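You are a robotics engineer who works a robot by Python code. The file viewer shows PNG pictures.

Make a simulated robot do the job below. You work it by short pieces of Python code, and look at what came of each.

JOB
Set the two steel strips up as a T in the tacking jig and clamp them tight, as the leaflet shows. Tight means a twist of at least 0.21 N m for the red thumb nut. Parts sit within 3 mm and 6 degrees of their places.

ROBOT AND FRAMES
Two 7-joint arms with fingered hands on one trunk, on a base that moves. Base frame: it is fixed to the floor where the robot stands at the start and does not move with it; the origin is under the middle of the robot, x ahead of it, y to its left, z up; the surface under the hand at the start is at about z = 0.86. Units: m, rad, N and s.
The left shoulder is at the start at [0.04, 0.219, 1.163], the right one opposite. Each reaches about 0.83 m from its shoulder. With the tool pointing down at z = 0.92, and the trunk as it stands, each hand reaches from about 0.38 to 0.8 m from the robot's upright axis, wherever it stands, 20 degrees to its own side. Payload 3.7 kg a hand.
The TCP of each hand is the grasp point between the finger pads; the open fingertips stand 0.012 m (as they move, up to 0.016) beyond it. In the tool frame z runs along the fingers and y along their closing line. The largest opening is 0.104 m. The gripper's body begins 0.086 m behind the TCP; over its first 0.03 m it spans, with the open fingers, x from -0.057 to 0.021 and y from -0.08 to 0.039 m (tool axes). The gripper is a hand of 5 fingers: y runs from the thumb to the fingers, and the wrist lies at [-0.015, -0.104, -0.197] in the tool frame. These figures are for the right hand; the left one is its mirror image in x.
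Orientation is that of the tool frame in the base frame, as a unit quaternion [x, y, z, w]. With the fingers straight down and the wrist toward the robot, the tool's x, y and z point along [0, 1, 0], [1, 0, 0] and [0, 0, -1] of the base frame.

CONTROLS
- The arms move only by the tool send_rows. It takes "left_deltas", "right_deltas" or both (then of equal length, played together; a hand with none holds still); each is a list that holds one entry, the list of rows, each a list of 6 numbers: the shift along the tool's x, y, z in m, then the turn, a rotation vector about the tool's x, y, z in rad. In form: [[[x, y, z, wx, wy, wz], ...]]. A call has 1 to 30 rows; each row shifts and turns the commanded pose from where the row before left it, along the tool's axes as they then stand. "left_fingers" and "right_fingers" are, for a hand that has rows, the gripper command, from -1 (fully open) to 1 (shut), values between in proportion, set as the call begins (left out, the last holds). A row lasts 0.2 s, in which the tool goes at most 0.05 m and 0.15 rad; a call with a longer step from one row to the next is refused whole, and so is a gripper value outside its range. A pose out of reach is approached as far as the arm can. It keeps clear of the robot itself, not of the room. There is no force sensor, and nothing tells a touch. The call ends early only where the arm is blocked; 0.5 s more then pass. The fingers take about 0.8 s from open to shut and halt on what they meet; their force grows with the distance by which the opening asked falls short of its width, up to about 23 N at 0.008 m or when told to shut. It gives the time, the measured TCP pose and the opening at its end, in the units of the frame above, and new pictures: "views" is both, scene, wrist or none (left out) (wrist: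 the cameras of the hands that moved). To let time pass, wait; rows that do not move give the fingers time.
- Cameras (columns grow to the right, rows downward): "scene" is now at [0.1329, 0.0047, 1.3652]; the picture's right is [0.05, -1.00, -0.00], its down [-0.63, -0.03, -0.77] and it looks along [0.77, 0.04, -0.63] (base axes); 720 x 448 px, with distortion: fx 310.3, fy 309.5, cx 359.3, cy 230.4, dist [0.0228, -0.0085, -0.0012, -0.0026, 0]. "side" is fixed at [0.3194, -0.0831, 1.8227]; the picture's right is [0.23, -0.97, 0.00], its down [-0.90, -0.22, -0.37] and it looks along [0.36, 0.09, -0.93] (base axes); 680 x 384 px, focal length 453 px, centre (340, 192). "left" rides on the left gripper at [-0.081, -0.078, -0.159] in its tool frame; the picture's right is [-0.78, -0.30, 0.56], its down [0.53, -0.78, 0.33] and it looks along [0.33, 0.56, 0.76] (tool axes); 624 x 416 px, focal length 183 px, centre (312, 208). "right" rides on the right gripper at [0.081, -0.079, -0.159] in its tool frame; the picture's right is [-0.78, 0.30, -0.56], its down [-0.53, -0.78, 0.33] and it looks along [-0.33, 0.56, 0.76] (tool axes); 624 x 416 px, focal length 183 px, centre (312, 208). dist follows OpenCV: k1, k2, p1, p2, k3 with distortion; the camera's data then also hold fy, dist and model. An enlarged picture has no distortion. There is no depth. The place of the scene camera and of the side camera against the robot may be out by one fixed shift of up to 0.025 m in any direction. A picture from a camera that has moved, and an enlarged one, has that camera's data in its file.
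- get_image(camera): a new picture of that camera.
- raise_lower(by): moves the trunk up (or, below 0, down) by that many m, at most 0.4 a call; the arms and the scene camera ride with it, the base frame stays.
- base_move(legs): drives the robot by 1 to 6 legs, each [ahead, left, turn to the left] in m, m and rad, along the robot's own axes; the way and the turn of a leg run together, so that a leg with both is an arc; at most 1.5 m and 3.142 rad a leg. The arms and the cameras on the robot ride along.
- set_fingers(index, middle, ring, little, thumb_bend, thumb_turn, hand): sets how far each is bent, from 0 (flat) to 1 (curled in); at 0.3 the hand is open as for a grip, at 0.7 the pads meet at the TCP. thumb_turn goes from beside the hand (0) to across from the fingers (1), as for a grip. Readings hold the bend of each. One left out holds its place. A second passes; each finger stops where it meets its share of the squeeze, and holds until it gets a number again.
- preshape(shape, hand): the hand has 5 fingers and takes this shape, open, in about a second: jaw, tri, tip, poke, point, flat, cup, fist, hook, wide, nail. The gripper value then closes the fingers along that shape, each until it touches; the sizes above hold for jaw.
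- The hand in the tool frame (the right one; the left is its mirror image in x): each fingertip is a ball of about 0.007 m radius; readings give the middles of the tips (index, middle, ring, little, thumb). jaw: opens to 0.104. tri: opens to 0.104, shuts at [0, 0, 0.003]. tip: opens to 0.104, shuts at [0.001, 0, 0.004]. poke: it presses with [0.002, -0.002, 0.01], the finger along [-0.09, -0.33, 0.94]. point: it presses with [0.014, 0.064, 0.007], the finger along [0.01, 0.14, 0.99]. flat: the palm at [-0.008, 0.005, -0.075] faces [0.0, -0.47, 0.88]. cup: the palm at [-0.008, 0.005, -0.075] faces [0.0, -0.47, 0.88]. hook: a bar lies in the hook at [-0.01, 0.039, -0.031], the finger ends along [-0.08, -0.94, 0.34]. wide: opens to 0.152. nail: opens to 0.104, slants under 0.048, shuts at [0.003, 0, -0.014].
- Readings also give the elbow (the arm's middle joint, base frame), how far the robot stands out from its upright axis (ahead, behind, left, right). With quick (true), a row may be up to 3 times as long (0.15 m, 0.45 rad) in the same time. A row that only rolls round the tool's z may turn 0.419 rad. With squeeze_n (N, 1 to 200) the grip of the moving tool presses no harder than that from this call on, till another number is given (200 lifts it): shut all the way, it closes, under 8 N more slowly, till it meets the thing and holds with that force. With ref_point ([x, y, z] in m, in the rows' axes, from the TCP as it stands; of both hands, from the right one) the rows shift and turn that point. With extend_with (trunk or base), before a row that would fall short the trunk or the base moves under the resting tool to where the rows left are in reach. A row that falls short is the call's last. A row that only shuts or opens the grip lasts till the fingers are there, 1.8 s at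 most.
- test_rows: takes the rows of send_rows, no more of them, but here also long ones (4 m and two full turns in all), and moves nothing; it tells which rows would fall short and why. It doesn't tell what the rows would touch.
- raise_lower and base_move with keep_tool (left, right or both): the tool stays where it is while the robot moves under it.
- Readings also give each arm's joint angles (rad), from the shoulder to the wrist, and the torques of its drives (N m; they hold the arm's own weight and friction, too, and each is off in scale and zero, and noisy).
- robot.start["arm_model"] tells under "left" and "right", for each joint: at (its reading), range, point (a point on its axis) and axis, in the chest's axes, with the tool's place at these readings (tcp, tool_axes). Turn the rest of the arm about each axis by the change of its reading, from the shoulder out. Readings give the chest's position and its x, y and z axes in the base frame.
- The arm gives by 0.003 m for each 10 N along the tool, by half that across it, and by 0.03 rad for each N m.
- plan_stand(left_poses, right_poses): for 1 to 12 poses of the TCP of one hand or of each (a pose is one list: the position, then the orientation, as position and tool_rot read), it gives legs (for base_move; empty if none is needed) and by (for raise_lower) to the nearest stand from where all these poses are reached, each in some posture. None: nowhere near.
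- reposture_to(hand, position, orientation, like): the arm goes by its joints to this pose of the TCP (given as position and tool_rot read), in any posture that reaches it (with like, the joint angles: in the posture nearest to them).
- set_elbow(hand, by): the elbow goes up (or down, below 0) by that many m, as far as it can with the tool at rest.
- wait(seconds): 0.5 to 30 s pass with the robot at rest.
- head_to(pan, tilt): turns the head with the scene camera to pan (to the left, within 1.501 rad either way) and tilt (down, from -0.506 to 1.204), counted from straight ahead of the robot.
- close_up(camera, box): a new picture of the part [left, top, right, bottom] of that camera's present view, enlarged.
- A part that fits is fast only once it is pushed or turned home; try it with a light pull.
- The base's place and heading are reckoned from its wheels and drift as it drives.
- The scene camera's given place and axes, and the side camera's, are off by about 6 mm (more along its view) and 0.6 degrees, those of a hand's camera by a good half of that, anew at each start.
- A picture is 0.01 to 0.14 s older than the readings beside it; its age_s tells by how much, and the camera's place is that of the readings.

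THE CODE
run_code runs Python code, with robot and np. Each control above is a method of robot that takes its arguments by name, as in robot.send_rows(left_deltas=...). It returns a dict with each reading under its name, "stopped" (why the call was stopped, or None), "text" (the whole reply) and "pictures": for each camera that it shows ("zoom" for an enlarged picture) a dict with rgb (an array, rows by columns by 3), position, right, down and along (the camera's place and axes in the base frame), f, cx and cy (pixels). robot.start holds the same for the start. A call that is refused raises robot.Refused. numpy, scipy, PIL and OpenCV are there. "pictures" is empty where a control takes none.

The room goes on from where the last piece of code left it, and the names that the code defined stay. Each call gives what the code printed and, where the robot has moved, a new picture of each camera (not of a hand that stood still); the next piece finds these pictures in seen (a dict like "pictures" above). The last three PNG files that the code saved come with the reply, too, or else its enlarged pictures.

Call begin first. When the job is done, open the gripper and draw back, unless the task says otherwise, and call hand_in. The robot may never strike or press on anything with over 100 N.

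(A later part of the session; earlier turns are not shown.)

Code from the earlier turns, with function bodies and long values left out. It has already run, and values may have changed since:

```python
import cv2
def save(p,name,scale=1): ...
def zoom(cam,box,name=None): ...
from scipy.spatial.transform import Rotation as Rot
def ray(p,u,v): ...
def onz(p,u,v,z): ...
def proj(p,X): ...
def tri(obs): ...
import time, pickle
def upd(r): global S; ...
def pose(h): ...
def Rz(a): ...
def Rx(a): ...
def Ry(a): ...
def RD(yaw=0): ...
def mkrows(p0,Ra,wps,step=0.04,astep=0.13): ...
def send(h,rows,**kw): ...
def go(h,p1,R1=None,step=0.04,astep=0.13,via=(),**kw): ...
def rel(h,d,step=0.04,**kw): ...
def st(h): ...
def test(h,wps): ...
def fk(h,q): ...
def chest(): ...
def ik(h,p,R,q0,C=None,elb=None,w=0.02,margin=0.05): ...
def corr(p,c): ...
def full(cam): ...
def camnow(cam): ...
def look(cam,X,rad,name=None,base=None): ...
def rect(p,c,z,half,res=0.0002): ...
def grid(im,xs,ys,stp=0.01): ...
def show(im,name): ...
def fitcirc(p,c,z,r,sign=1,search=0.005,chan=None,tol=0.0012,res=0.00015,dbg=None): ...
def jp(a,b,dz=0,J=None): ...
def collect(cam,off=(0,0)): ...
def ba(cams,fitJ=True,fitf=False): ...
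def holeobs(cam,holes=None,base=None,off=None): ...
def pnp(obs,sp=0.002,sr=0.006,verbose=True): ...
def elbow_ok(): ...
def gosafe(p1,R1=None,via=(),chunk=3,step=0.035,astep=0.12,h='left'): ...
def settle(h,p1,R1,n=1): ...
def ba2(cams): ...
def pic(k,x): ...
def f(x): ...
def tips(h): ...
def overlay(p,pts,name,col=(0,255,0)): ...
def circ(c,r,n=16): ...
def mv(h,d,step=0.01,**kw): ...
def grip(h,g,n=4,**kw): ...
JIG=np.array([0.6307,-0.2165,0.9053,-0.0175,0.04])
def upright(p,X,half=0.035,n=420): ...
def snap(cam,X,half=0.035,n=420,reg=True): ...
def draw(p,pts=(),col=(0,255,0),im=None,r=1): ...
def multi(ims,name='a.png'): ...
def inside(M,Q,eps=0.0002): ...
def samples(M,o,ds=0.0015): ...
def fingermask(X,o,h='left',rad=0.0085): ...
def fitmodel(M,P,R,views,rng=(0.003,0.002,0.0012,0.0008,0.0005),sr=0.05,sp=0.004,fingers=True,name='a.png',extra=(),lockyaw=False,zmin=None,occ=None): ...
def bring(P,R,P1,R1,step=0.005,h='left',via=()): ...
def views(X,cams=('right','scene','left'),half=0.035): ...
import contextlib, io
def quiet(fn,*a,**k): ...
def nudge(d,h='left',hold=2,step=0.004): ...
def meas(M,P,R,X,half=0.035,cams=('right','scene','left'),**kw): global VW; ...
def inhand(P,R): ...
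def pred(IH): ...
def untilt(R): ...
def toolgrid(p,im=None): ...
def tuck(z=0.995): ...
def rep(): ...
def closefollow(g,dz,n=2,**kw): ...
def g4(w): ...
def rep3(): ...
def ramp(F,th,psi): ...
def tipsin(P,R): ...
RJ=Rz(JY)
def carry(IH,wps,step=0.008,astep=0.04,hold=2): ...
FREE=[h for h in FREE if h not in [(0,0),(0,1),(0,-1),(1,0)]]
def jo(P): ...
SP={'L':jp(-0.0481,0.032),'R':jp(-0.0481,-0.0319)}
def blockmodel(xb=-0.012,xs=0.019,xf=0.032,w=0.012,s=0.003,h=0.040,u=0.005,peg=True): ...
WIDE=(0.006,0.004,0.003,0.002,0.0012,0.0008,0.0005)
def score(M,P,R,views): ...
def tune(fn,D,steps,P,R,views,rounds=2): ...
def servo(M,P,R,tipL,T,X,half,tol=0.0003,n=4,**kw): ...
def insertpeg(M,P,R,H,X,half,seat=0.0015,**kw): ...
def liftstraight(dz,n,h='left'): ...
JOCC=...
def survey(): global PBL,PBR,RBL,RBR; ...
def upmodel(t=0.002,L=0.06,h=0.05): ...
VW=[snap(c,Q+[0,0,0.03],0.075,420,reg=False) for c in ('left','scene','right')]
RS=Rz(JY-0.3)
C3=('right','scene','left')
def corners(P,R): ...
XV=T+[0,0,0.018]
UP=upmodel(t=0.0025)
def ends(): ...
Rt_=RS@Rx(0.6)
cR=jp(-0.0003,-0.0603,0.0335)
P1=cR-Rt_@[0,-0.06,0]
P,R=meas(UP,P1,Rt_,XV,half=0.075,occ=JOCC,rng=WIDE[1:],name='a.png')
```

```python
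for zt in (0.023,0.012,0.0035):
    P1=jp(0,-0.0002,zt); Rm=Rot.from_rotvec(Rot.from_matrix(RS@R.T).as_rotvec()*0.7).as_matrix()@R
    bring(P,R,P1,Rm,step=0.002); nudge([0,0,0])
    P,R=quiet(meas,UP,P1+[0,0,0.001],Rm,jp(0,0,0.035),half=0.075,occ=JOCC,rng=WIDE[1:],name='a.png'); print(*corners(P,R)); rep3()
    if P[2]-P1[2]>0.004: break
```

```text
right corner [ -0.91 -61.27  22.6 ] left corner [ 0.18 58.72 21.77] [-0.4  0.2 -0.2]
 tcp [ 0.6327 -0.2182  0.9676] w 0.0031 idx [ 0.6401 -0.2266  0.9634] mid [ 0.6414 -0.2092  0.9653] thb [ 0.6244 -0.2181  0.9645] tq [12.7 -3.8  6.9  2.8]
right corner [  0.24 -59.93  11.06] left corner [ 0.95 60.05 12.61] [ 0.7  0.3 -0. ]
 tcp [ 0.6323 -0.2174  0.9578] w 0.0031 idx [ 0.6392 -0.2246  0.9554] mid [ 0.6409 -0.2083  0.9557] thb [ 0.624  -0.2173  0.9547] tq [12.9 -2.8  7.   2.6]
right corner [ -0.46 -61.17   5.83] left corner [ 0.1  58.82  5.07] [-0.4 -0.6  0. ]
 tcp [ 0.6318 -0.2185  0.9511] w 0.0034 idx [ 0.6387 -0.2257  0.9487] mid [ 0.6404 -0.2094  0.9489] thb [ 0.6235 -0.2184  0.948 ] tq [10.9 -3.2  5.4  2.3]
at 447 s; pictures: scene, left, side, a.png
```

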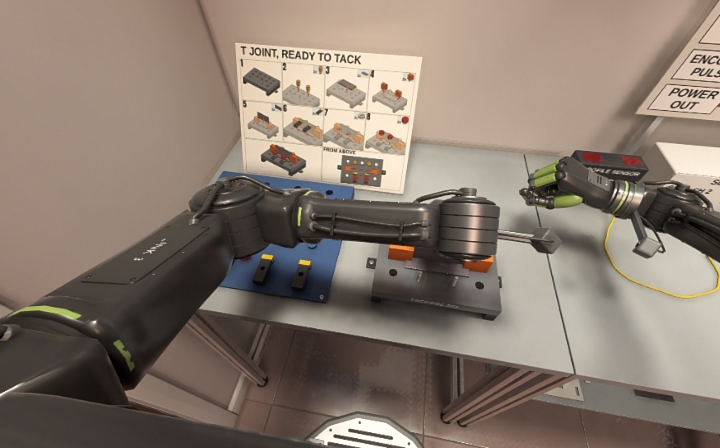

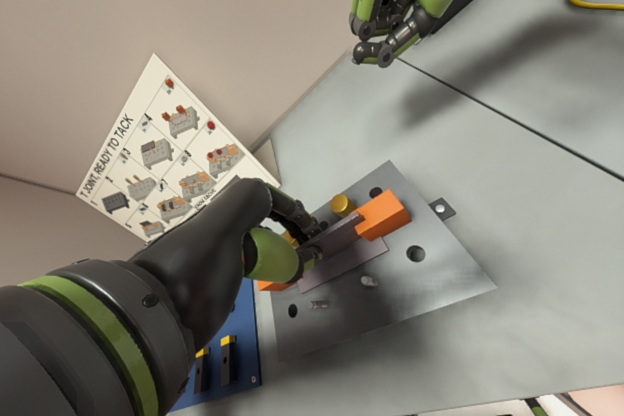

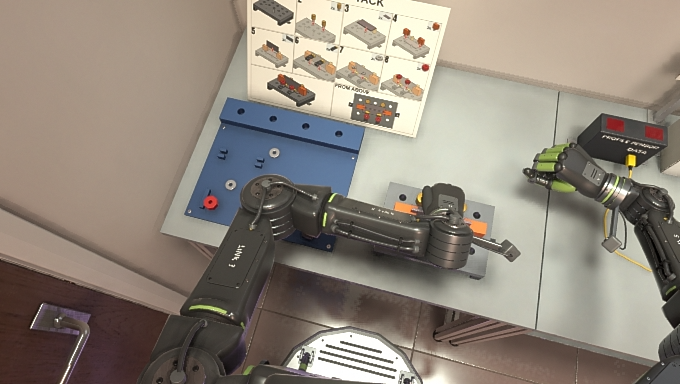

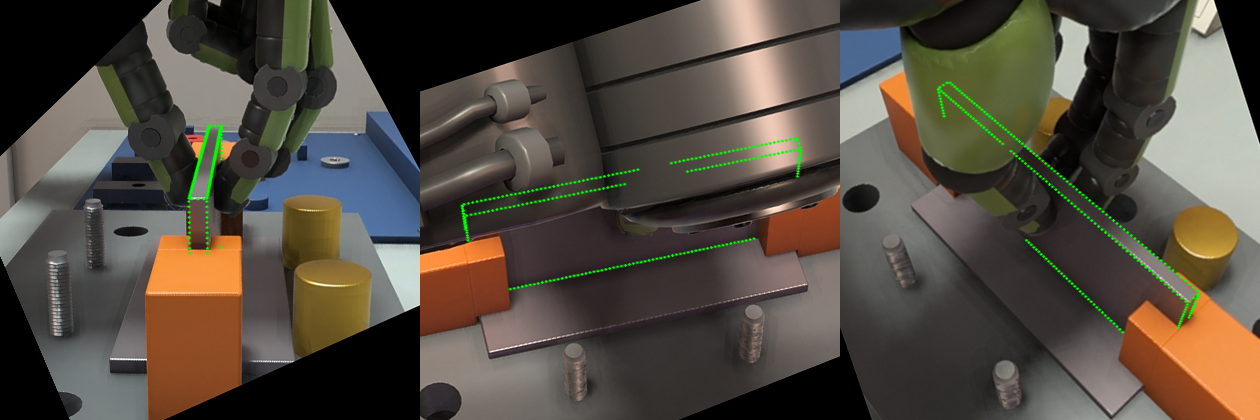

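```python
grip('left',g4(0.010),3,squeeze_n=5); grip('left',g4(0.026),3); mv('left',[0,0,0.04],step=0.01)
gosafe([0.70,-0.08,1.01],RD(-15),via=[([0.65,-0.18,1.005],RD(-5))],chunk=3); tuck(1.02); st('left')
FLAT=[('box',-0.0275,0.0275,-0.06,0.06,0,0.005)]
vs=quiet(views,jp(0,0,0.025),('right','scene','left','side'),0.095)
PU,RU=fitmodel(UP,jp(0,0,0.005),RS,vs,fingers=False,occ=JOCC,name='a.png'); print(*corners(PU,RU))
JOCC.append(('box',-0.0025,0.0025,-0.06,0.06,0.005,0.055))
PF,RF=fitmodel(FLAT,jp(0.0005,0,0),RJ,vs,fingers=False,occ=JOCC,name=None); print(jo(PF))
ims=[snap(c,[0.576,0.045,0.875],0.045,420,reg=False)['rgb'] for c in ('right','scene','left','side')]; multi(ims,'b.png')
```

```text
left p [ 0.6995 -0.0808  1.0086] rpy [ -0.41   0.03 -15.21] w 0.0234 q [ 0.8   0.26 -0.67  1.89  0.45 -1.74  0.56] elb [0.4607, 0.1545, 1.0294] t 454.4
 fit inliers [(163, 190), (217, 261), (94, 180), (151, 259)] P [ 0.6305 -0.2169  0.9108] rpy [-0.11 -1.02 -1.14]
right corner [ -0.29 -60.45   5.57] left corner [ 0.   59.55  5.34] [-0.1 -1.   0.2]
 fit inliers [(9, 91), (135, 191), (270, 294), (250, 282)] P [ 0.6314 -0.217   0.9038] rpy [-0.63  0.7  -1.18]
[ 0.66 -0.52 -1.45]
at 454 s; pictures: scene, left, side, a.png, b.png
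```

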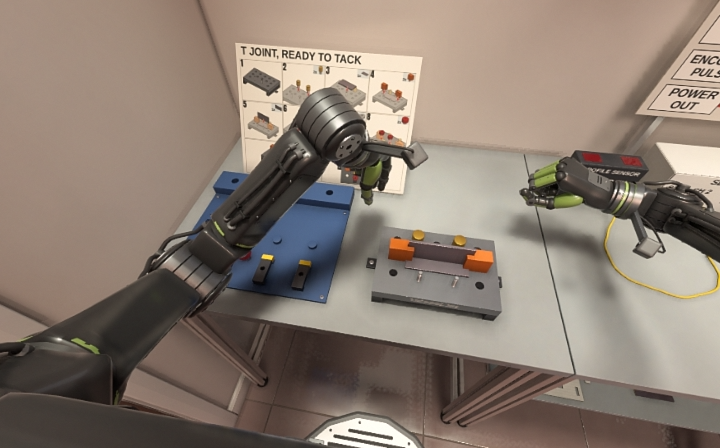

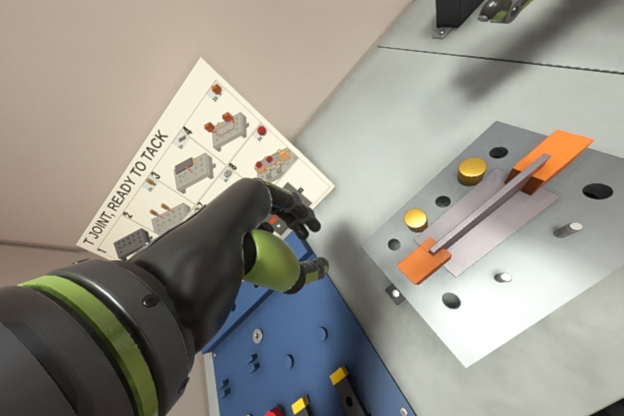

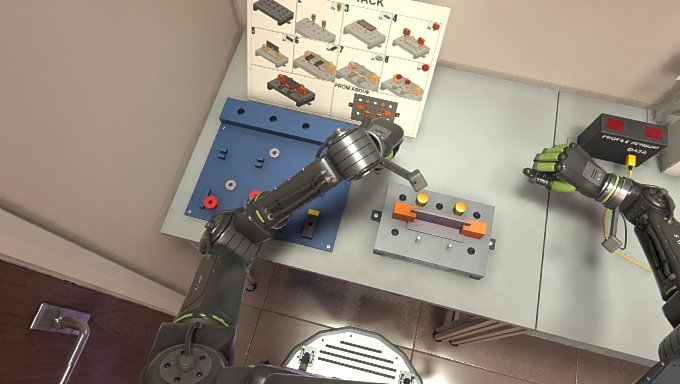

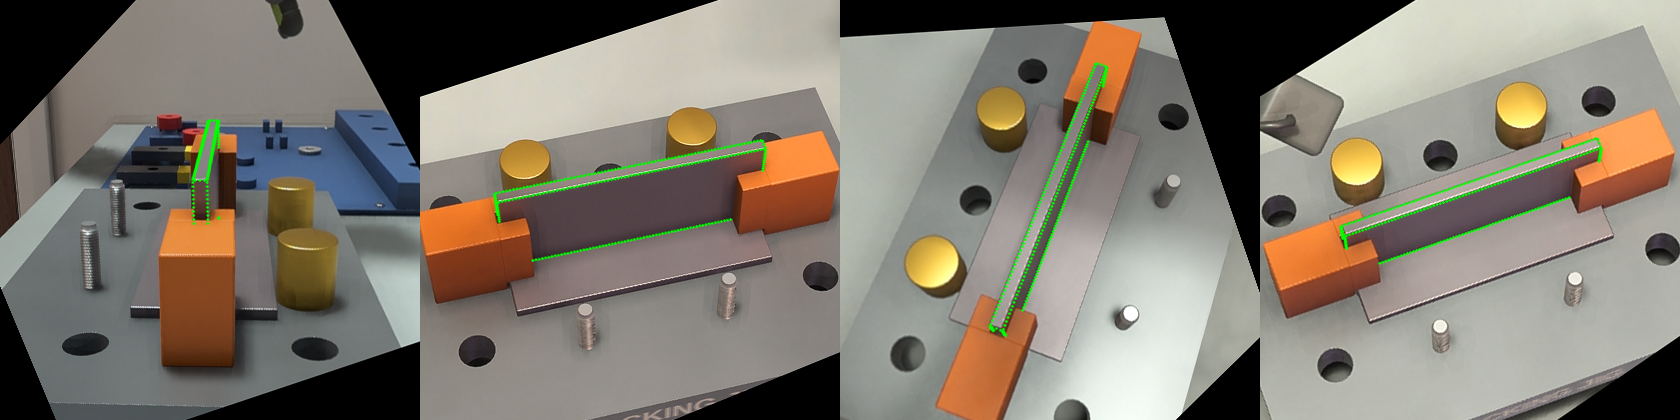

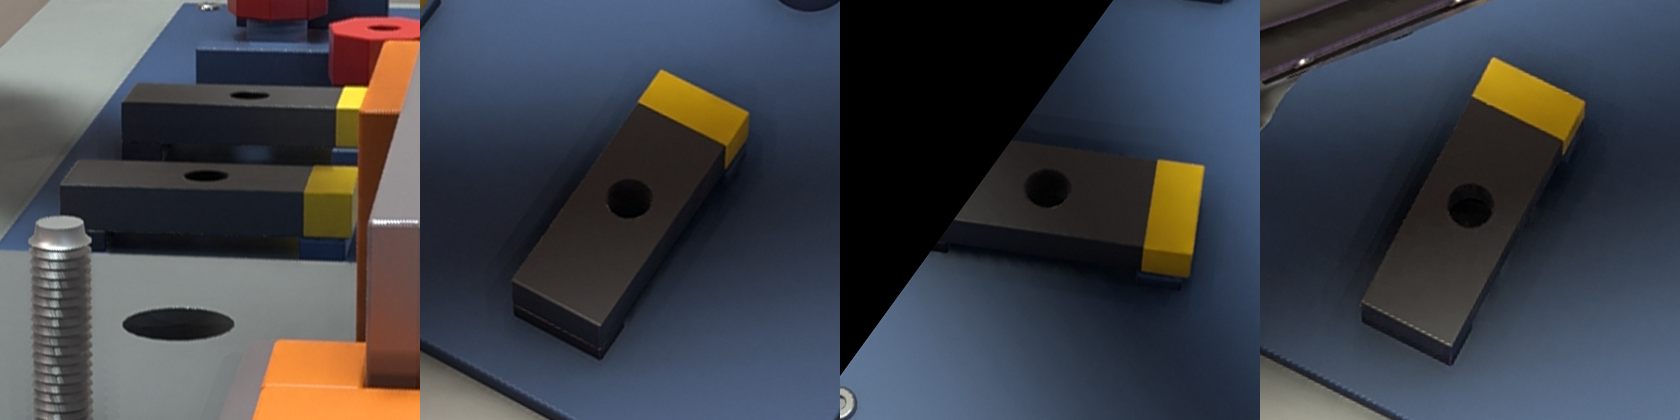

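```python
FLAT=[('box',-0.0275,0.0275,-0.06,0.06,0,0.004)]
def clampmodel(xb=-0.031,xf=0.031,w=0.010,t=0.010,rh=0.0047,xy=0.021,xh=-0.022,hh=0.004):
    return [('box',xb,xf,-w,w,0,t),('box',xb,xh,-w,w,-hh,0),('cir',0,0,rh,t),('seg',(xy,-w,t),(xy,w,t)),('seg',(xy,-w,0),(xy,-w,t)),('seg',(xy,w,0),(xy,w,t))]
Q=np.array([0.5753,0.0445,0.8705]); VW=[snap(c,Q+[0,0,0.005],0.045,420,reg=False) for c in ('scene','left','side')]
P,R=quiet(fitmodel,clampmodel(),Q,RJ,VW,sr=0.01,name=None)
DC,P,R=tune(clampmodel,dict(xb=-0.031,xf=0.031,w=0.010,t=0.010,rh=0.0047,xy=0.021),dict(xb=0.001,xf=0.001,xy=0.001,rh=0.0002),P,R,VW)
CL=clampmodel(**DC); PCB,RCB=fitmodel(CL,P,R,VW,sr=0.01)
def best(p,R,h='left'):
    out=[]
    for el in ([0.3,0.05,0.92],[0.3,0.15,0.92],[0.3,0.25,0.95]):
        q,e,E=ik(h,np.array(p),R,np.array([0.3,0.3,-0.1,1.9,0.6,-1.5,0]),elb=np.array(el),w=0.05)
        out.append('e%.3f q2 %.2f q4 %.2f q6 %.2f elb %s'%(e,q[1],q[3],q[5],E.round(2)))
    return ' | '.join(out)
for nm,p,Rr in [('cB',[0.572,0.045,0.879],Ry(-7)@RD(-91)),('cBup',[0.572,0.045,0.93],Ry(-7)@RD(-91)),('cA',[0.573,0.124,0.879],Ry(-7)@RD(-91)),('cAup',[0.573,0.124,0.93],Ry(-7)@RD(-91)),('wB',[0.626,0.246,0.862],RD(0)),('wB',[0.626,0.246,0.862],RD(20)),('nA',[0.607,0.177,0.885],RD(0)),('nB',[0.568,0.272,0.885],RD(0)),('nB',[0.568,0.272,0.885],RD(25)),('nBup',[0.568,0.272,0.93],RD(25))]: print(nm,best(p,Rr))
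```

```text
370.5
370.5 {'xb': -0.031, 'xf': 0.031, 'w': 0.01, 't': 0.01, 'rh': 0.0047, 'xy': 0.021}
370.5 {'xb': -0.031, 'xf': 0.031, 'w': 0.01, 't': 0.01, 'rh': 0.0047, 'xy': 0.021}
 fit inliers [(160, 212), (83, 115), (162, 214)] P [0.5763 0.0437 0.871 ] rpy [-0.97 -0.38 -1.04]
cB e0.000 q2 0.18 q4 1.96 q6 -1.96 elb [0.31 0.14 0.93] | e0.000 q2 0.21 q4 1.96 q6 -1.93 elb [0.31 0.15 0.93] | e0.000 q2 0.52 q4 1.96 q6 -1.64 elb [0.31 0.24 0.97]
cBup e0.000 q2 0.32 q4 2.03 q6 -1.96 elb [0.33 0.18 0.95] | e0.000 q2 0.32 q4 2.03 q6 -1.96 elb [0.33 0.18 0.95] | e0.000 q2 0.51 q4 2.03 q6 -1.76 elb [0.33 0.24 0.97]
cA e0.000 q2 0.35 q4 1.86 q6 -1.96 elb [0.31 0.2  0.95] | e0.000 q2 0.35 q4 1.86 q6 -1.96 elb [0.31 0.2  0.95] | e0.000 q2 0.52 q4 1.86 q6 -1.79 elb [0.29 0.24 0.96]
cAup e0.000 q2 0.48 q4 1.94 q6 -1.96 elb [0.32 0.23 0.97] | e0.000 q2 0.48 q4 1.94 q6 -1.96 elb [0.32 0.23 0.97] | e0.000 q2 0.52 q4 1.94 q6 -1.91 elb [0.32 0.24 0.97]
wB e0.000 q2 -0.05 q4 1.92 q6 -1.59 elb [0.33 0.08 0.93] | e0.000 q2 0.16 q4 1.92 q6 -1.52 elb [0.29 0.14 0.93] | e0.000 q2 0.47 q4 1.92 q6 -1.36 elb [0.25 0.23 0.95]
wB e0.000 q2 -0.10 q4 1.98 q6 -1.49 elb [0.32 0.06 0.93] | e0.000 q2 0.16 q4 1.98 q6 -1.47 elb [0.28 0.14 0.92] | e0.000 q2 0.50 q4 1.98 q6 -1.40 elb [0.25 0.24 0.96]
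nA e0.000 q2 -0.13 q4 2.14 q6 -1.65 elb [0.3  0.05 0.92] | e0.000 q2 0.16 q4 2.14 q6 -1.58 elb [0.26 0.14 0.92] | e0.000 q2 0.51 q4 2.14 q6 -1.44 elb [0.24 0.24 0.96]
nB e0.000 q2 -0.06 q4 2.08 q6 -1.77 elb [0.32 0.08 0.93] | e0.000 q2 0.11 q4 2.08 q6 -1.68 elb [0.27 0.13 0.92] | e0.000 q2 0.37 q4 2.08 q6 -1.51 elb [0.22 0.21 0.94]
nB e0.000 q2 -0.13 q4 2.17 q6 -1.60 elb [0.3  0.06 0.92] | e0.000 q2 0.09 q4 2.17 q6 -1.59 elb [0.25 0.12 0.92] | e0.000 q2 0.42 q4 2.17 q6 -1.50 elb [0.21 0.22 0.95]
nBup e0.000 q2 -0.06 q4 2.24 q6 -1.77 elb [0.33 0.08 0.93] | e0.000 q2 0.14 q4 2.24 q6 -1.76 elb [0.28 0.14 0.92] | e0.000 q2 0.43 q4 2.24 q6 -1.68 elb [0.24 0.22 0.95]
at 454 s; pictures: a.png
```

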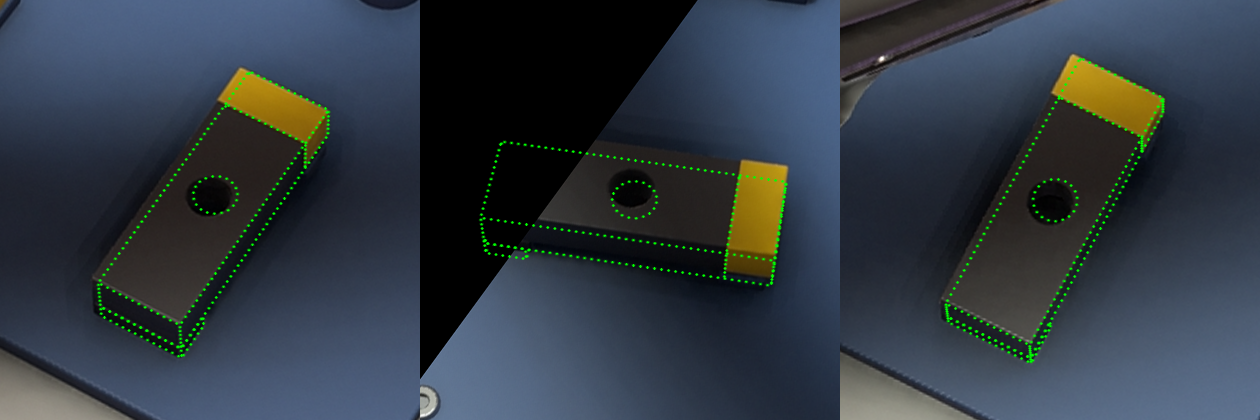

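```python
Rg=Ry(-7)@RD(-91); grip('left',g4(0.038),2)
print(test('left',[([0.62,-0.02,0.96],RD(-70)),([0.572,0.045,0.92],Rg),([0.572,0.045,0.882],Rg)]))
print(gosafe([0.62,-0.03,0.965],RD(-70),chunk=3)); st('left'); tuck(0.975); st('left')
print(gosafe([0.572,0.044,0.91],Rg,via=[([0.58,0.035,0.935],Rg)],chunk=2)); nudge([0,0,0]); st('left')
Q=np.array([0.5758,0.0447,0.8705]); VW=[snap(c,Q+[0,0,0.005],0.045,420,reg=False) for c in ('scene','left')]
DC['w']=0.011
P,R=quiet(fitmodel,clampmodel(**DC),Q,RJ,VW,sr=0.01,name=None)
DC,P,R=tune(clampmodel,DC,dict(w=0.0005,xb=0.001,xf=0.001,xy=0.001,rh=0.0002),P,R,VW)
CL=clampmodel(**DC); P,R=fitmodel(CL,P,R,VW,sr=0.01,extra=tips('left')[[0,1,4]])
```

```text
every row is in reach
left fingertips at the last pose, as now bent (base frame): [[0.565, 0.021, 0.878], [0.582, 0.02, 0.879], [0.591, 0.053, 0.941], [0.601, 0.054, 0.948], [0.574, 0.073, 0.879]]
True
left p [ 0.623  -0.0275  0.9624] rpy [  0.36   0.05 -69.85] w 0.0367 q [ 0.63  0.59 -0.56  1.97  1.17 -1.49 -0.36] elb [0.408, 0.2491, 1.0237] t 458.3
left p [ 0.6209 -0.0286  0.9631] rpy [  0.21  -0.15 -69.61] w 0.0367 q [ 0.5   0.32 -0.28  1.97  0.97 -1.77 -0.52] elb [0.3924, 0.178, 0.9752] t 459.2
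elbow out [0.3227, 0.2536, 0.9831]
False
left p [0.5722 0.0433 0.9118] rpy [  6.77   0.07 -91.26] w 0.0367 q [ 0.28  0.58 -0.21  2.01  1.24 -1.66 -1.01] elb [0.3227, 0.2536, 0.9831] t 462.4
282.0
293.0 {'xb': -0.031, 'xf': 0.031, 'w': 0.011, 't': 0.01, 'rh': 0.0049, 'xy': 0.021}
293.0 {'xb': -0.031, 'xf': 0.031, 'w': 0.011, 't': 0.01, 'rh': 0.0049, 'xy': 0.021}
 fit inliers [(155, 212), (175, 211)] P [0.5772 0.0454 0.8691] rpy [-0.14 -0.81 -0.82]
at 462 s; pictures: scene, left, side, a.png
```

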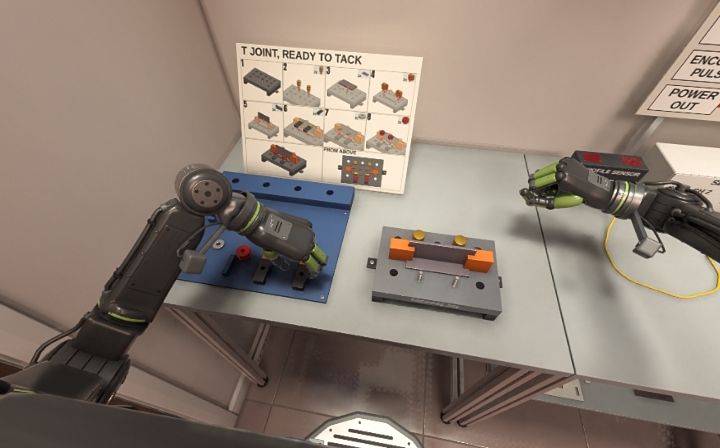

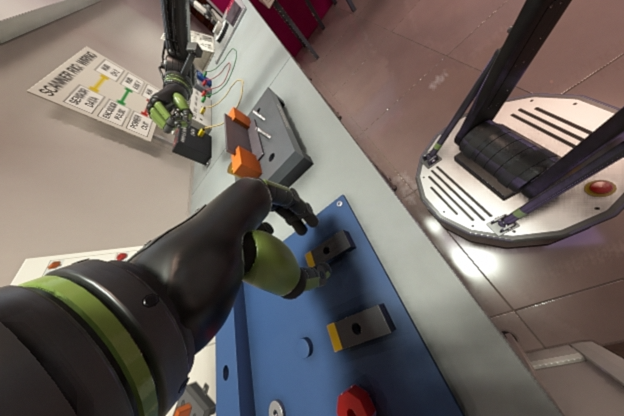

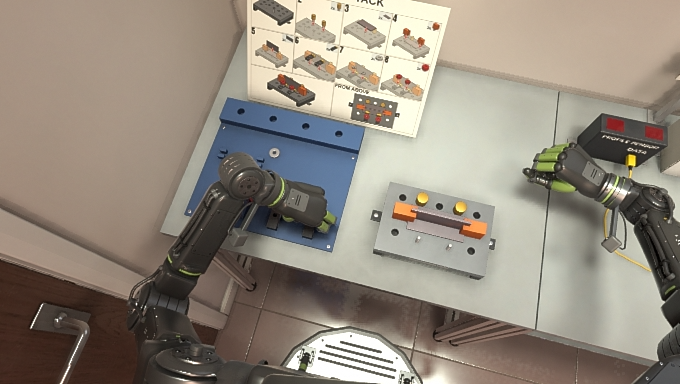

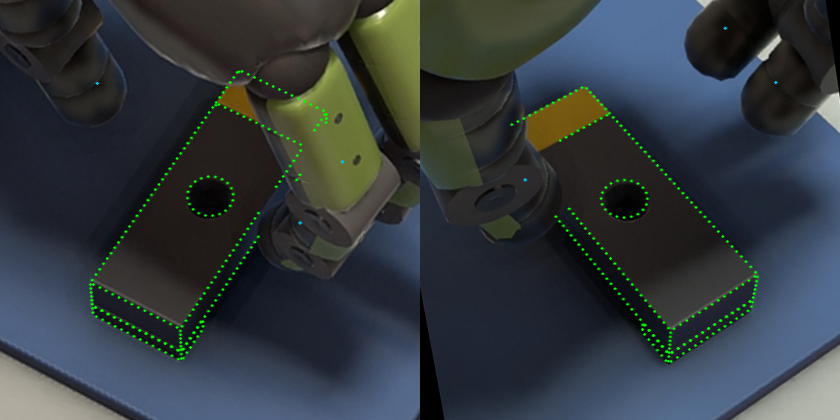

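```python
tuck(0.955); st('left')
def descend(Pg,Rg,up=0.012):
    go('left',Pg+[0,0,up],Rg,step=0.012); nudge([0,0,0]); nudge((Pg-pose('left')[0])*[0.8,0.8,1],step=0.005); e=Pg-pose('left')[0]
    if np.linalg.norm(e)>0.0012: nudge(e*0.7)
    rep3()
descend(np.array([0.573,0.0455,0.8803]),Rg)
for w,f_ in ((0.025,5),(0.020,6),(0.0155,13)): grip('left',g4(w),3,squeeze_n=f_)
rep3(); nudge([0,0,0.015],step=0.003,hold=3); rep3(); st('left')
Q=P+[0,0,0.015]; VW=[snap(c,Q+[0,0,0.005],0.045,420,reg=False) for c in ('scene','left','right')]
P,R=fitmodel(CL,Q,R,VW[:2],sr=0.08,rng=WIDE[1:]); print(tipsin(P,R).round(1)); show(VW[2]['rgb'],'b.png')
```

```text
left p [0.572  0.0429 0.9116] rpy [  6.77   0.07 -91.26] w 0.0367 q [ 0.25  0.38 -0.05  2.01  1.11 -1.86 -1.09] elb [0.3233, 0.2025, 0.9544] t 463.3
 tcp [0.5738 0.0459 0.8807] w 0.0367 idx [0.5668 0.0203 0.8764] mid [0.5831 0.0197 0.8776] thb [0.5746 0.0727 0.8781] tq [6.4 3.1 3.7 4.6]
 tcp [0.5731 0.045  0.8815] w 0.0189 idx [0.5635 0.0286 0.8767] mid [0.5824 0.0288 0.8784] thb [0.5732 0.0608 0.8804] tq [6.6 3.5 3.5 4.3]
 tcp [0.5739 0.0465 0.8976] w 0.019 idx [0.5662 0.0301 0.8916] mid [0.5813 0.0304 0.8951] thb [0.5749 0.0626 0.8944] tq [6.9 3.8 3.8 4.6]
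left p [0.5739 0.0465 0.8976] rpy [  7.11   0.51 -90.89] w 0.019 q [ 0.23  0.49 -0.14  1.99  1.16 -1.72 -1.08] elb [0.3146, 0.2301, 0.9638] t 471.3
 fit inliers [(111, 174), (122, 182)] P [0.577  0.0462 0.8866] rpy [ 0.77  2.36 -1.  ]
[[-10.7 -16.3   4.8]
 [  4.3 -15.6   8.9]
 [ -2.7  16.4   7.5]]
at 471 s; pictures: scene, left, side, a.png, b.png
```

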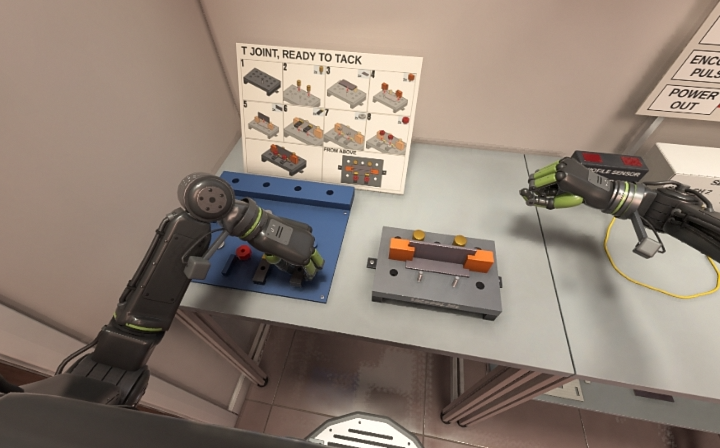

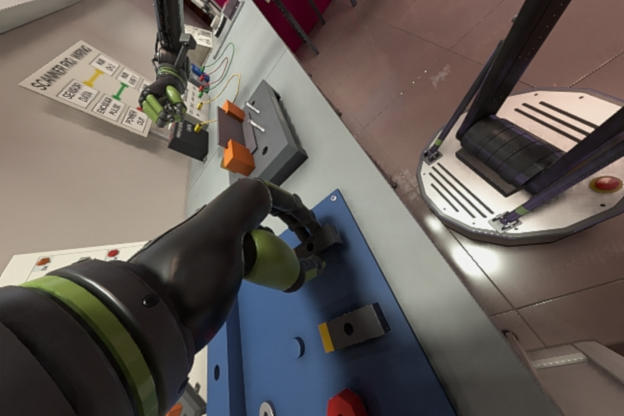

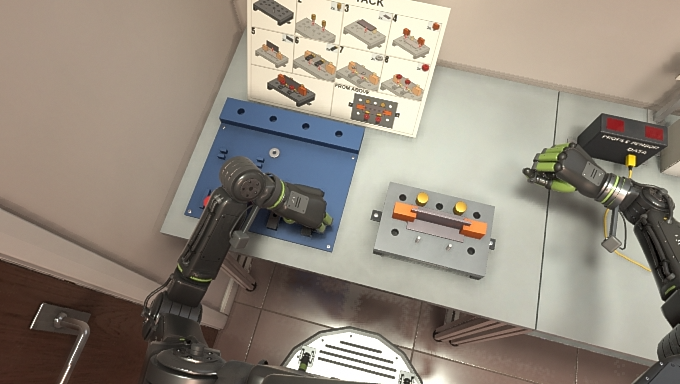

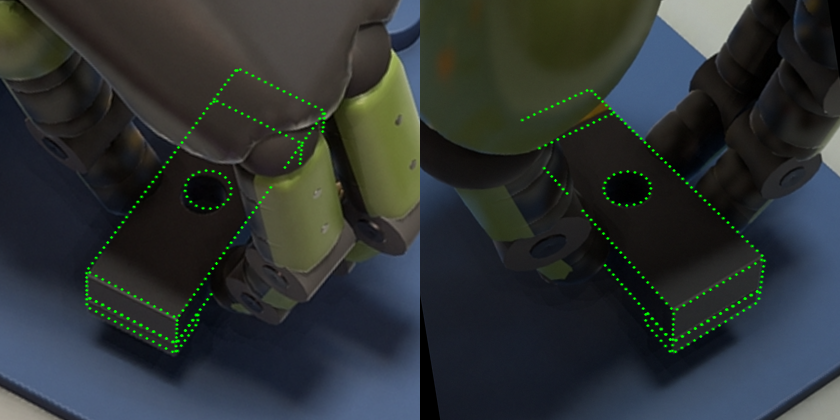

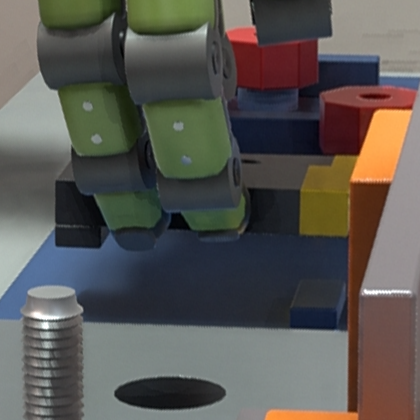

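```python
IH=inhand(P,R); SR=SP['R']; SL=SP['L']
carry(IH,[([0.577,0.01,0.925],RJ)],step=0.012,hold=0); st('left')
carry(IH,[([0.577,-0.06,0.95],RJ),(SR+[-0.004,0.02,0.046],RJ),(SR+[0,0,0.044],RJ),(SR+[0,0,0.038],RJ)],step=0.018); st('left')
def studpts(s): return circ(s+[0,0,0.028],0.003,12)
XV=SR+[0,0,0.033]
P,R=pred(IH); P,R=meas(CL,P,R,XV,half=0.045,rng=WIDE,sr=0.08,occ=JOCC,extra=studpts(SR)); print((P-SR)*1000,tipsin(P,R).round(1))
```

```text
left p [0.5682 0.0092 0.9344] rpy [  9.41  -0.3  -90.6 ] w 0.019 q [ 0.31  0.49 -0.22  2.1   1.16 -1.7  -0.92] elb [0.3363, 0.2309, 0.9692] t 472.8
left p [ 0.5822 -0.2475  0.9552] rpy [  9.76  -0.35 -91.3 ] w 0.019 q [ 0.78  0.1  -0.95  1.81  0.89 -1.44 -0.4 ] elb [0.4614, 0.1012, 1.0159] t 476.9
 fit inliers [(100, 125), (76, 116), (97, 149)] P [ 0.5854 -0.2453  0.9451] rpy [ 0.26 -1.8  -0.04]
[ 3.3626  2.2822 39.8303] [[-10.6 -18.7   4.4]
 [  6.6 -18.6   8.1]
 [ -1.8  13.9   6.7]]
at 477 s; pictures: scene, left, side, a.png
```

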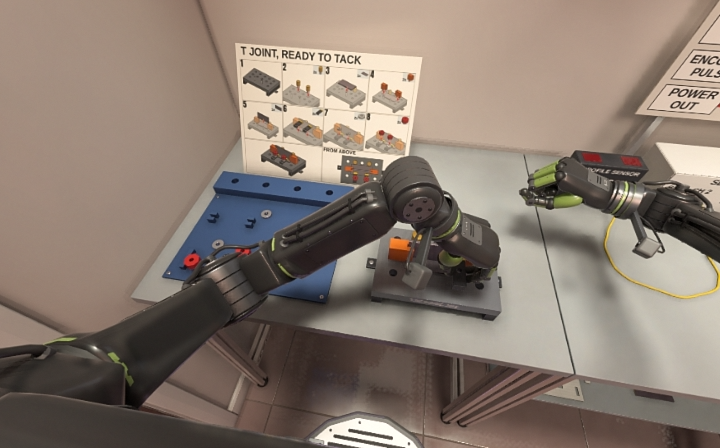

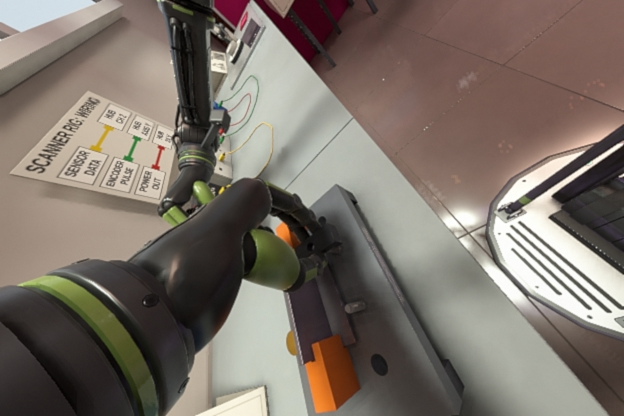

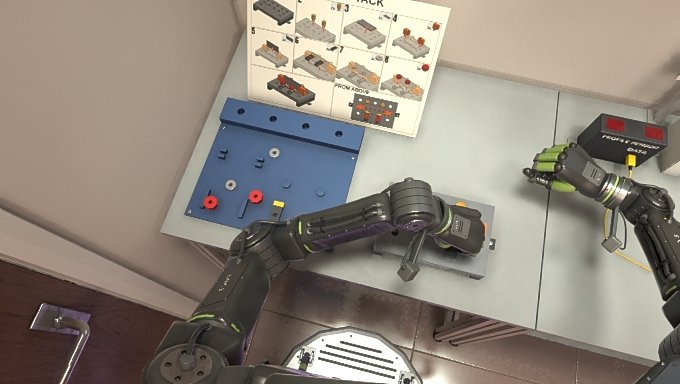

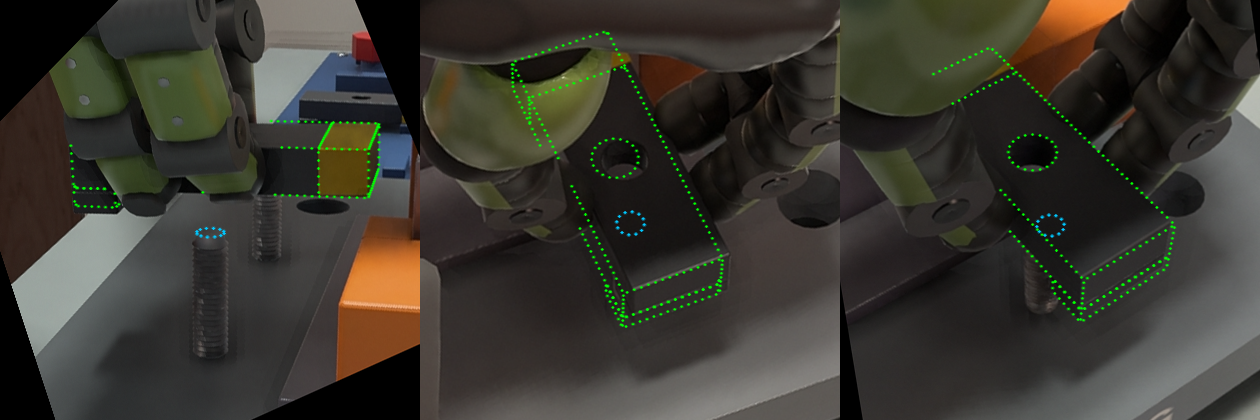

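```python
def statmodel(af=-0.085,ab=0.0725,bl=0.118,br=-0.118):
    M=[('cir',i*0.04,j*0.04,0.008,0) for i,j in [(1,2),(1,0),(1,-2),(-1,2),(-1,-2)]]
    M+=[('seg',(af,br,0),(af,bl,0)),('seg',(ab,br,0),(ab,bl,0)),('seg',(af,bl,0),(ab,bl,0)),('seg',(af,br,0),(ab,br,0))]
    return M
SOL=[('cyl',0.0403,0.0403,0.012,0,0.026),('cyl',0.0403,-0.0403,0.012,0,0.026),('box',-0.0118,0.0122,-0.0936,-0.0486,0,0.04,0),('box',-0.0117,0.0123,0.0484,0.0936,0,0.04,0),('box',-0.003,0.002,-0.0604,0.0596,0.004,0.055,0),('box',-0.027,0.028,-0.0603,0.0597,0,0.004,0)]
SOL+=[('seg',(-0.027,-0.0603,0.004),(-0.027,0.0597,0.004)),('seg',(-0.027,-0.0603,0.004),(-0.012,-0.0603,0.004)),('seg',(-0.027,0.0597,0.004),(-0.012,0.0597,0.004))]
for nm,(a,b) in (('front',(-0.085,0)),('back',(0.0725,0)),('left',(-0.03,0.118)),('right',(-0.03,-0.118))): pass
p=corr(look('side',jp(0,0),0.14),np.zeros(6))
pS=look('scene',jp(-0.03,0),0.13); ob=holeobs('scene',FREE); print([o[3] for o in ob]); pS=corr(pS,pnp(ob,0.001,0.002))
im,xs,ys=rect(pS,jp(-0.02,0),JIG[2],(0.09,0.135),0.0003); q=dict(position=None)
X=np.array([jp(*v) for v in samples(statmodel(),np.array([0,0,1.]))[0]])
for x in X: cv2.circle(im,(int(round((ys[0]-x[1])/0.0003)),int(round((xs[0]-x[0])/0.0003))),1,(0,255,0),-1)
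show(im,'a.png')
for c in ('right','left'): ob=holeobs(c,FREE); print(c,[o[3] for o in ob])
```

```text
[(-1, 2), (-1, -2)]
 pnp n 2 rms 0.01 mm c [ 0.1  0.  -0.  -0.   0.4  0.9]
right [(-1, 2), (1, -2)]
left [(-1, 2)]
at 477 s; pictures: a.png
```

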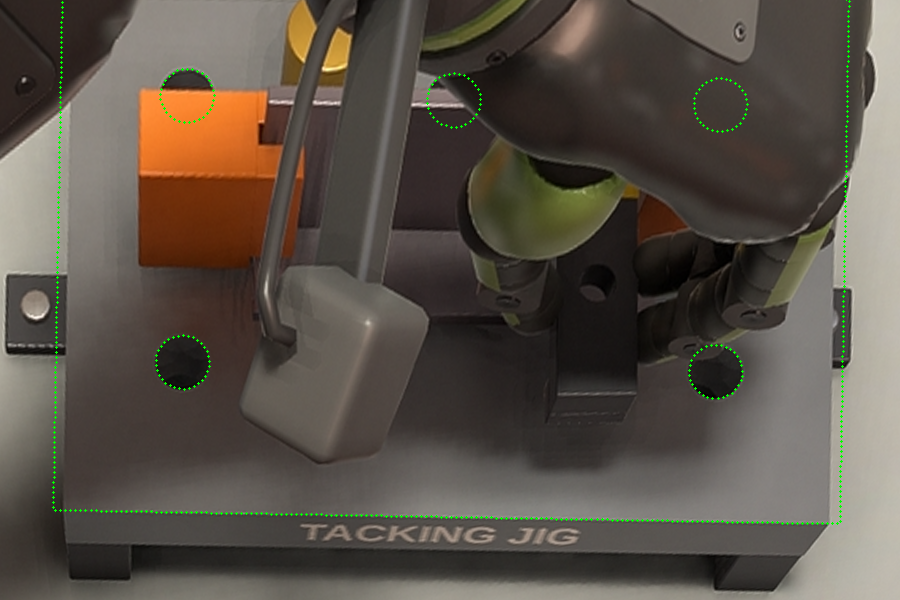

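```python
def studm(s): return [('cyl',-0.0481,s,0.004,0.002,0.025),('cir',-0.0481,s,0.003,0.028)]
STAT=statmodel(-0.085,0.070,0.115,-0.115)+SOL+studm(0.032)+studm(-0.0319)
for y in (-0.0936,-0.0486,0.0484,0.0936): STAT.append(('seg',(-0.0117,y,0.006),(-0.0117,y,0.039)))
STAT+=[('seg',(-0.0117,0.0484,0.0397),(-0.0117,0.0936,0.0397)),('seg',(-0.0118,-0.0936,0.0397),(-0.0118,-0.0486,0.0397))]
REGDBG={}
def regcam(cam,b):
    X=jp(-0.035,0,0.005); p=look(cam,X,0.125,base=b); v=upright(p,X,0.12,800)
    buf=io.StringIO()
    with contextlib.redirect_stdout(buf): Pm,Rm=fitmodel(STAT,jp(0,0),RJ,[v],rng=(0.0025,0.0015,0.0009,0.0006),sr=0.0006,sp=0.0004,name=None)
    dR=RJ@Rm.T; dt=jp(0,0)-dR@Pm; REGDBG[cam]=(buf.getvalue().split('P')[0].strip(),((Pm-jp(0,0))*1000).round(1),v,Pm,Rm)
    return dR,dt
def applyreg(p,dR,dt):
    q=dict(p); q['position']=dR@p['position']+dt
    for k in ('right','down','along'): q[k]=dR@p[k]
    return q
def snap(cam,X,half=0.035,n=420,reg=True):
    b=full(cam); p=look(cam,X,half*1.1,base=b)
    if reg: p=applyreg(p,*regcam(cam,b))
    return upright(p,X,half,n)
t0=time.time(); P,R=meas(CL,P,R,XV,half=0.045,rng=WIDE[1:],sr=0.08,occ=JOCC,extra=studpts(SR)); print((P-SR)*1000,time.time()-t0)
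ims=[]
for c in C3:
    s_,d_,v,Pm,Rm=REGDBG[c]; print(c,s_,d_); ims.append(cv2.resize(draw(v,samples(STAT,Rm.T@(v['position']-Pm))[0]@Rm.T+Pm),(560,560),interpolation=cv2.INTER_AREA))
multi(ims,'b.png')
```

```text
fit inliers [(102, 135), (142, 195), (143, 174)] P [ 0.586  -0.2471  0.9451] rpy [-0.21 -2.78  0.73]
[ 3.924   0.4138 39.8416] 8.90187954902649
right fit inliers [(417, 781)] [-1.1 -0.   0.1]
scene fit inliers [(504, 608)] [ 0.3  0.4 -0.3]
left fit inliers [(452, 608)] [0.2 2.3 1. ]
at 477 s; pictures: a.png, b.png
```

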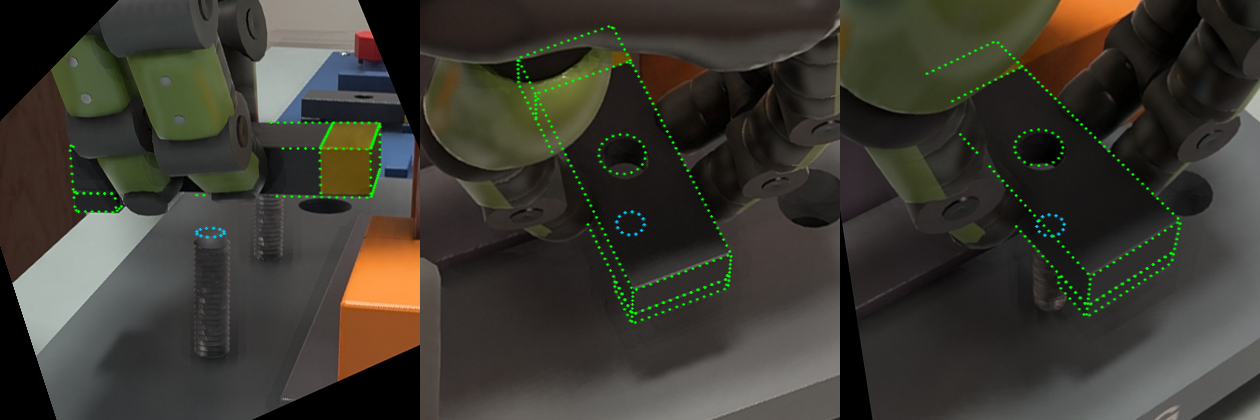

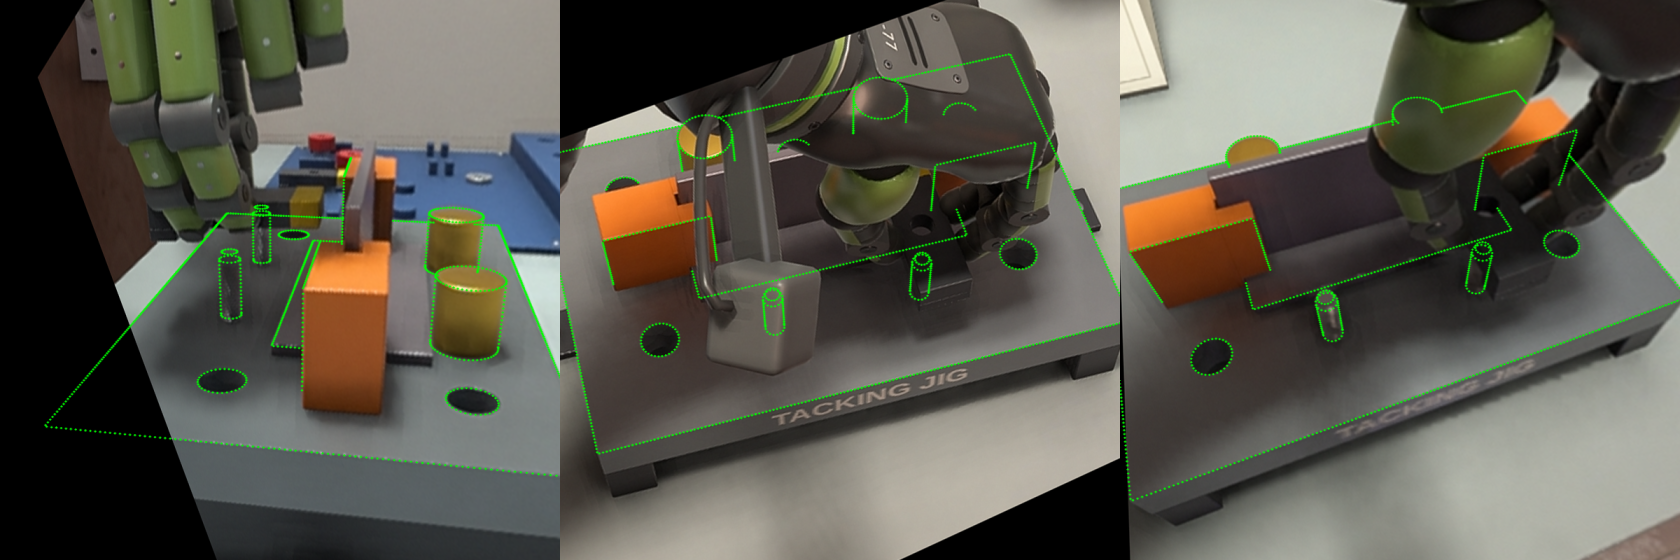

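```python
def onto(M,P,R,Sx,Rt,z0,half=0.045,tol=0.0006,**kw):
    XV=Sx+[0,0,0.028]; P1=Sx+[0,0,z0]
    bring(P,R,P1,Rt,step=0.003); nudge([0,0,0])
    P,R=meas(M,P1,Rt,XV,half=half,rng=WIDE[1:],occ=JOCC,extra=studpts(Sx),**kw); print((P-Sx)*1000)
    return servo(M,P,R,np.zeros(3),P1,XV,half,tol=tol,n=3,occ=JOCC,extra=studpts(Sx),**kw)
P,R=onto(CL,P,R,SR,RJ,0.0305,name='b.png')
e=SR-P; nudge([e[0]*0.5,e[1]*0.5,-0.009],step=0.0015)
P,R=meas(CL,P+[0,0,-0.009],R,XV-[0,0,0.008],half=0.045,rng=WIDE[1:],occ=JOCC,extra=studpts(SR)); print((P-SR)*1000); rep3()
```

```text
 fit inliers [(103, 136), (144, 207), (143, 186)] P [ 0.5818 -0.247   0.9348] rpy [-0.26  0.49 -1.15]
[-0.2103  0.5067 29.5184]
 fit inliers [(84, 106), (142, 215), (129, 179)] P [ 0.5824 -0.2484  0.9255] rpy [ 0.77  1.57 -1.26]
[ 0.3736 -0.8329 20.1798]
 tcp [ 0.579  -0.2485  0.9351] w 0.0198 idx [ 0.5704 -0.2652  0.9309] mid [ 0.588  -0.2652  0.9326] thb [ 0.5802 -0.2323  0.9332] tq [10.9 -4.1  5.   4.8]
at 481 s; pictures: scene, left, side, b.png, a.png
```

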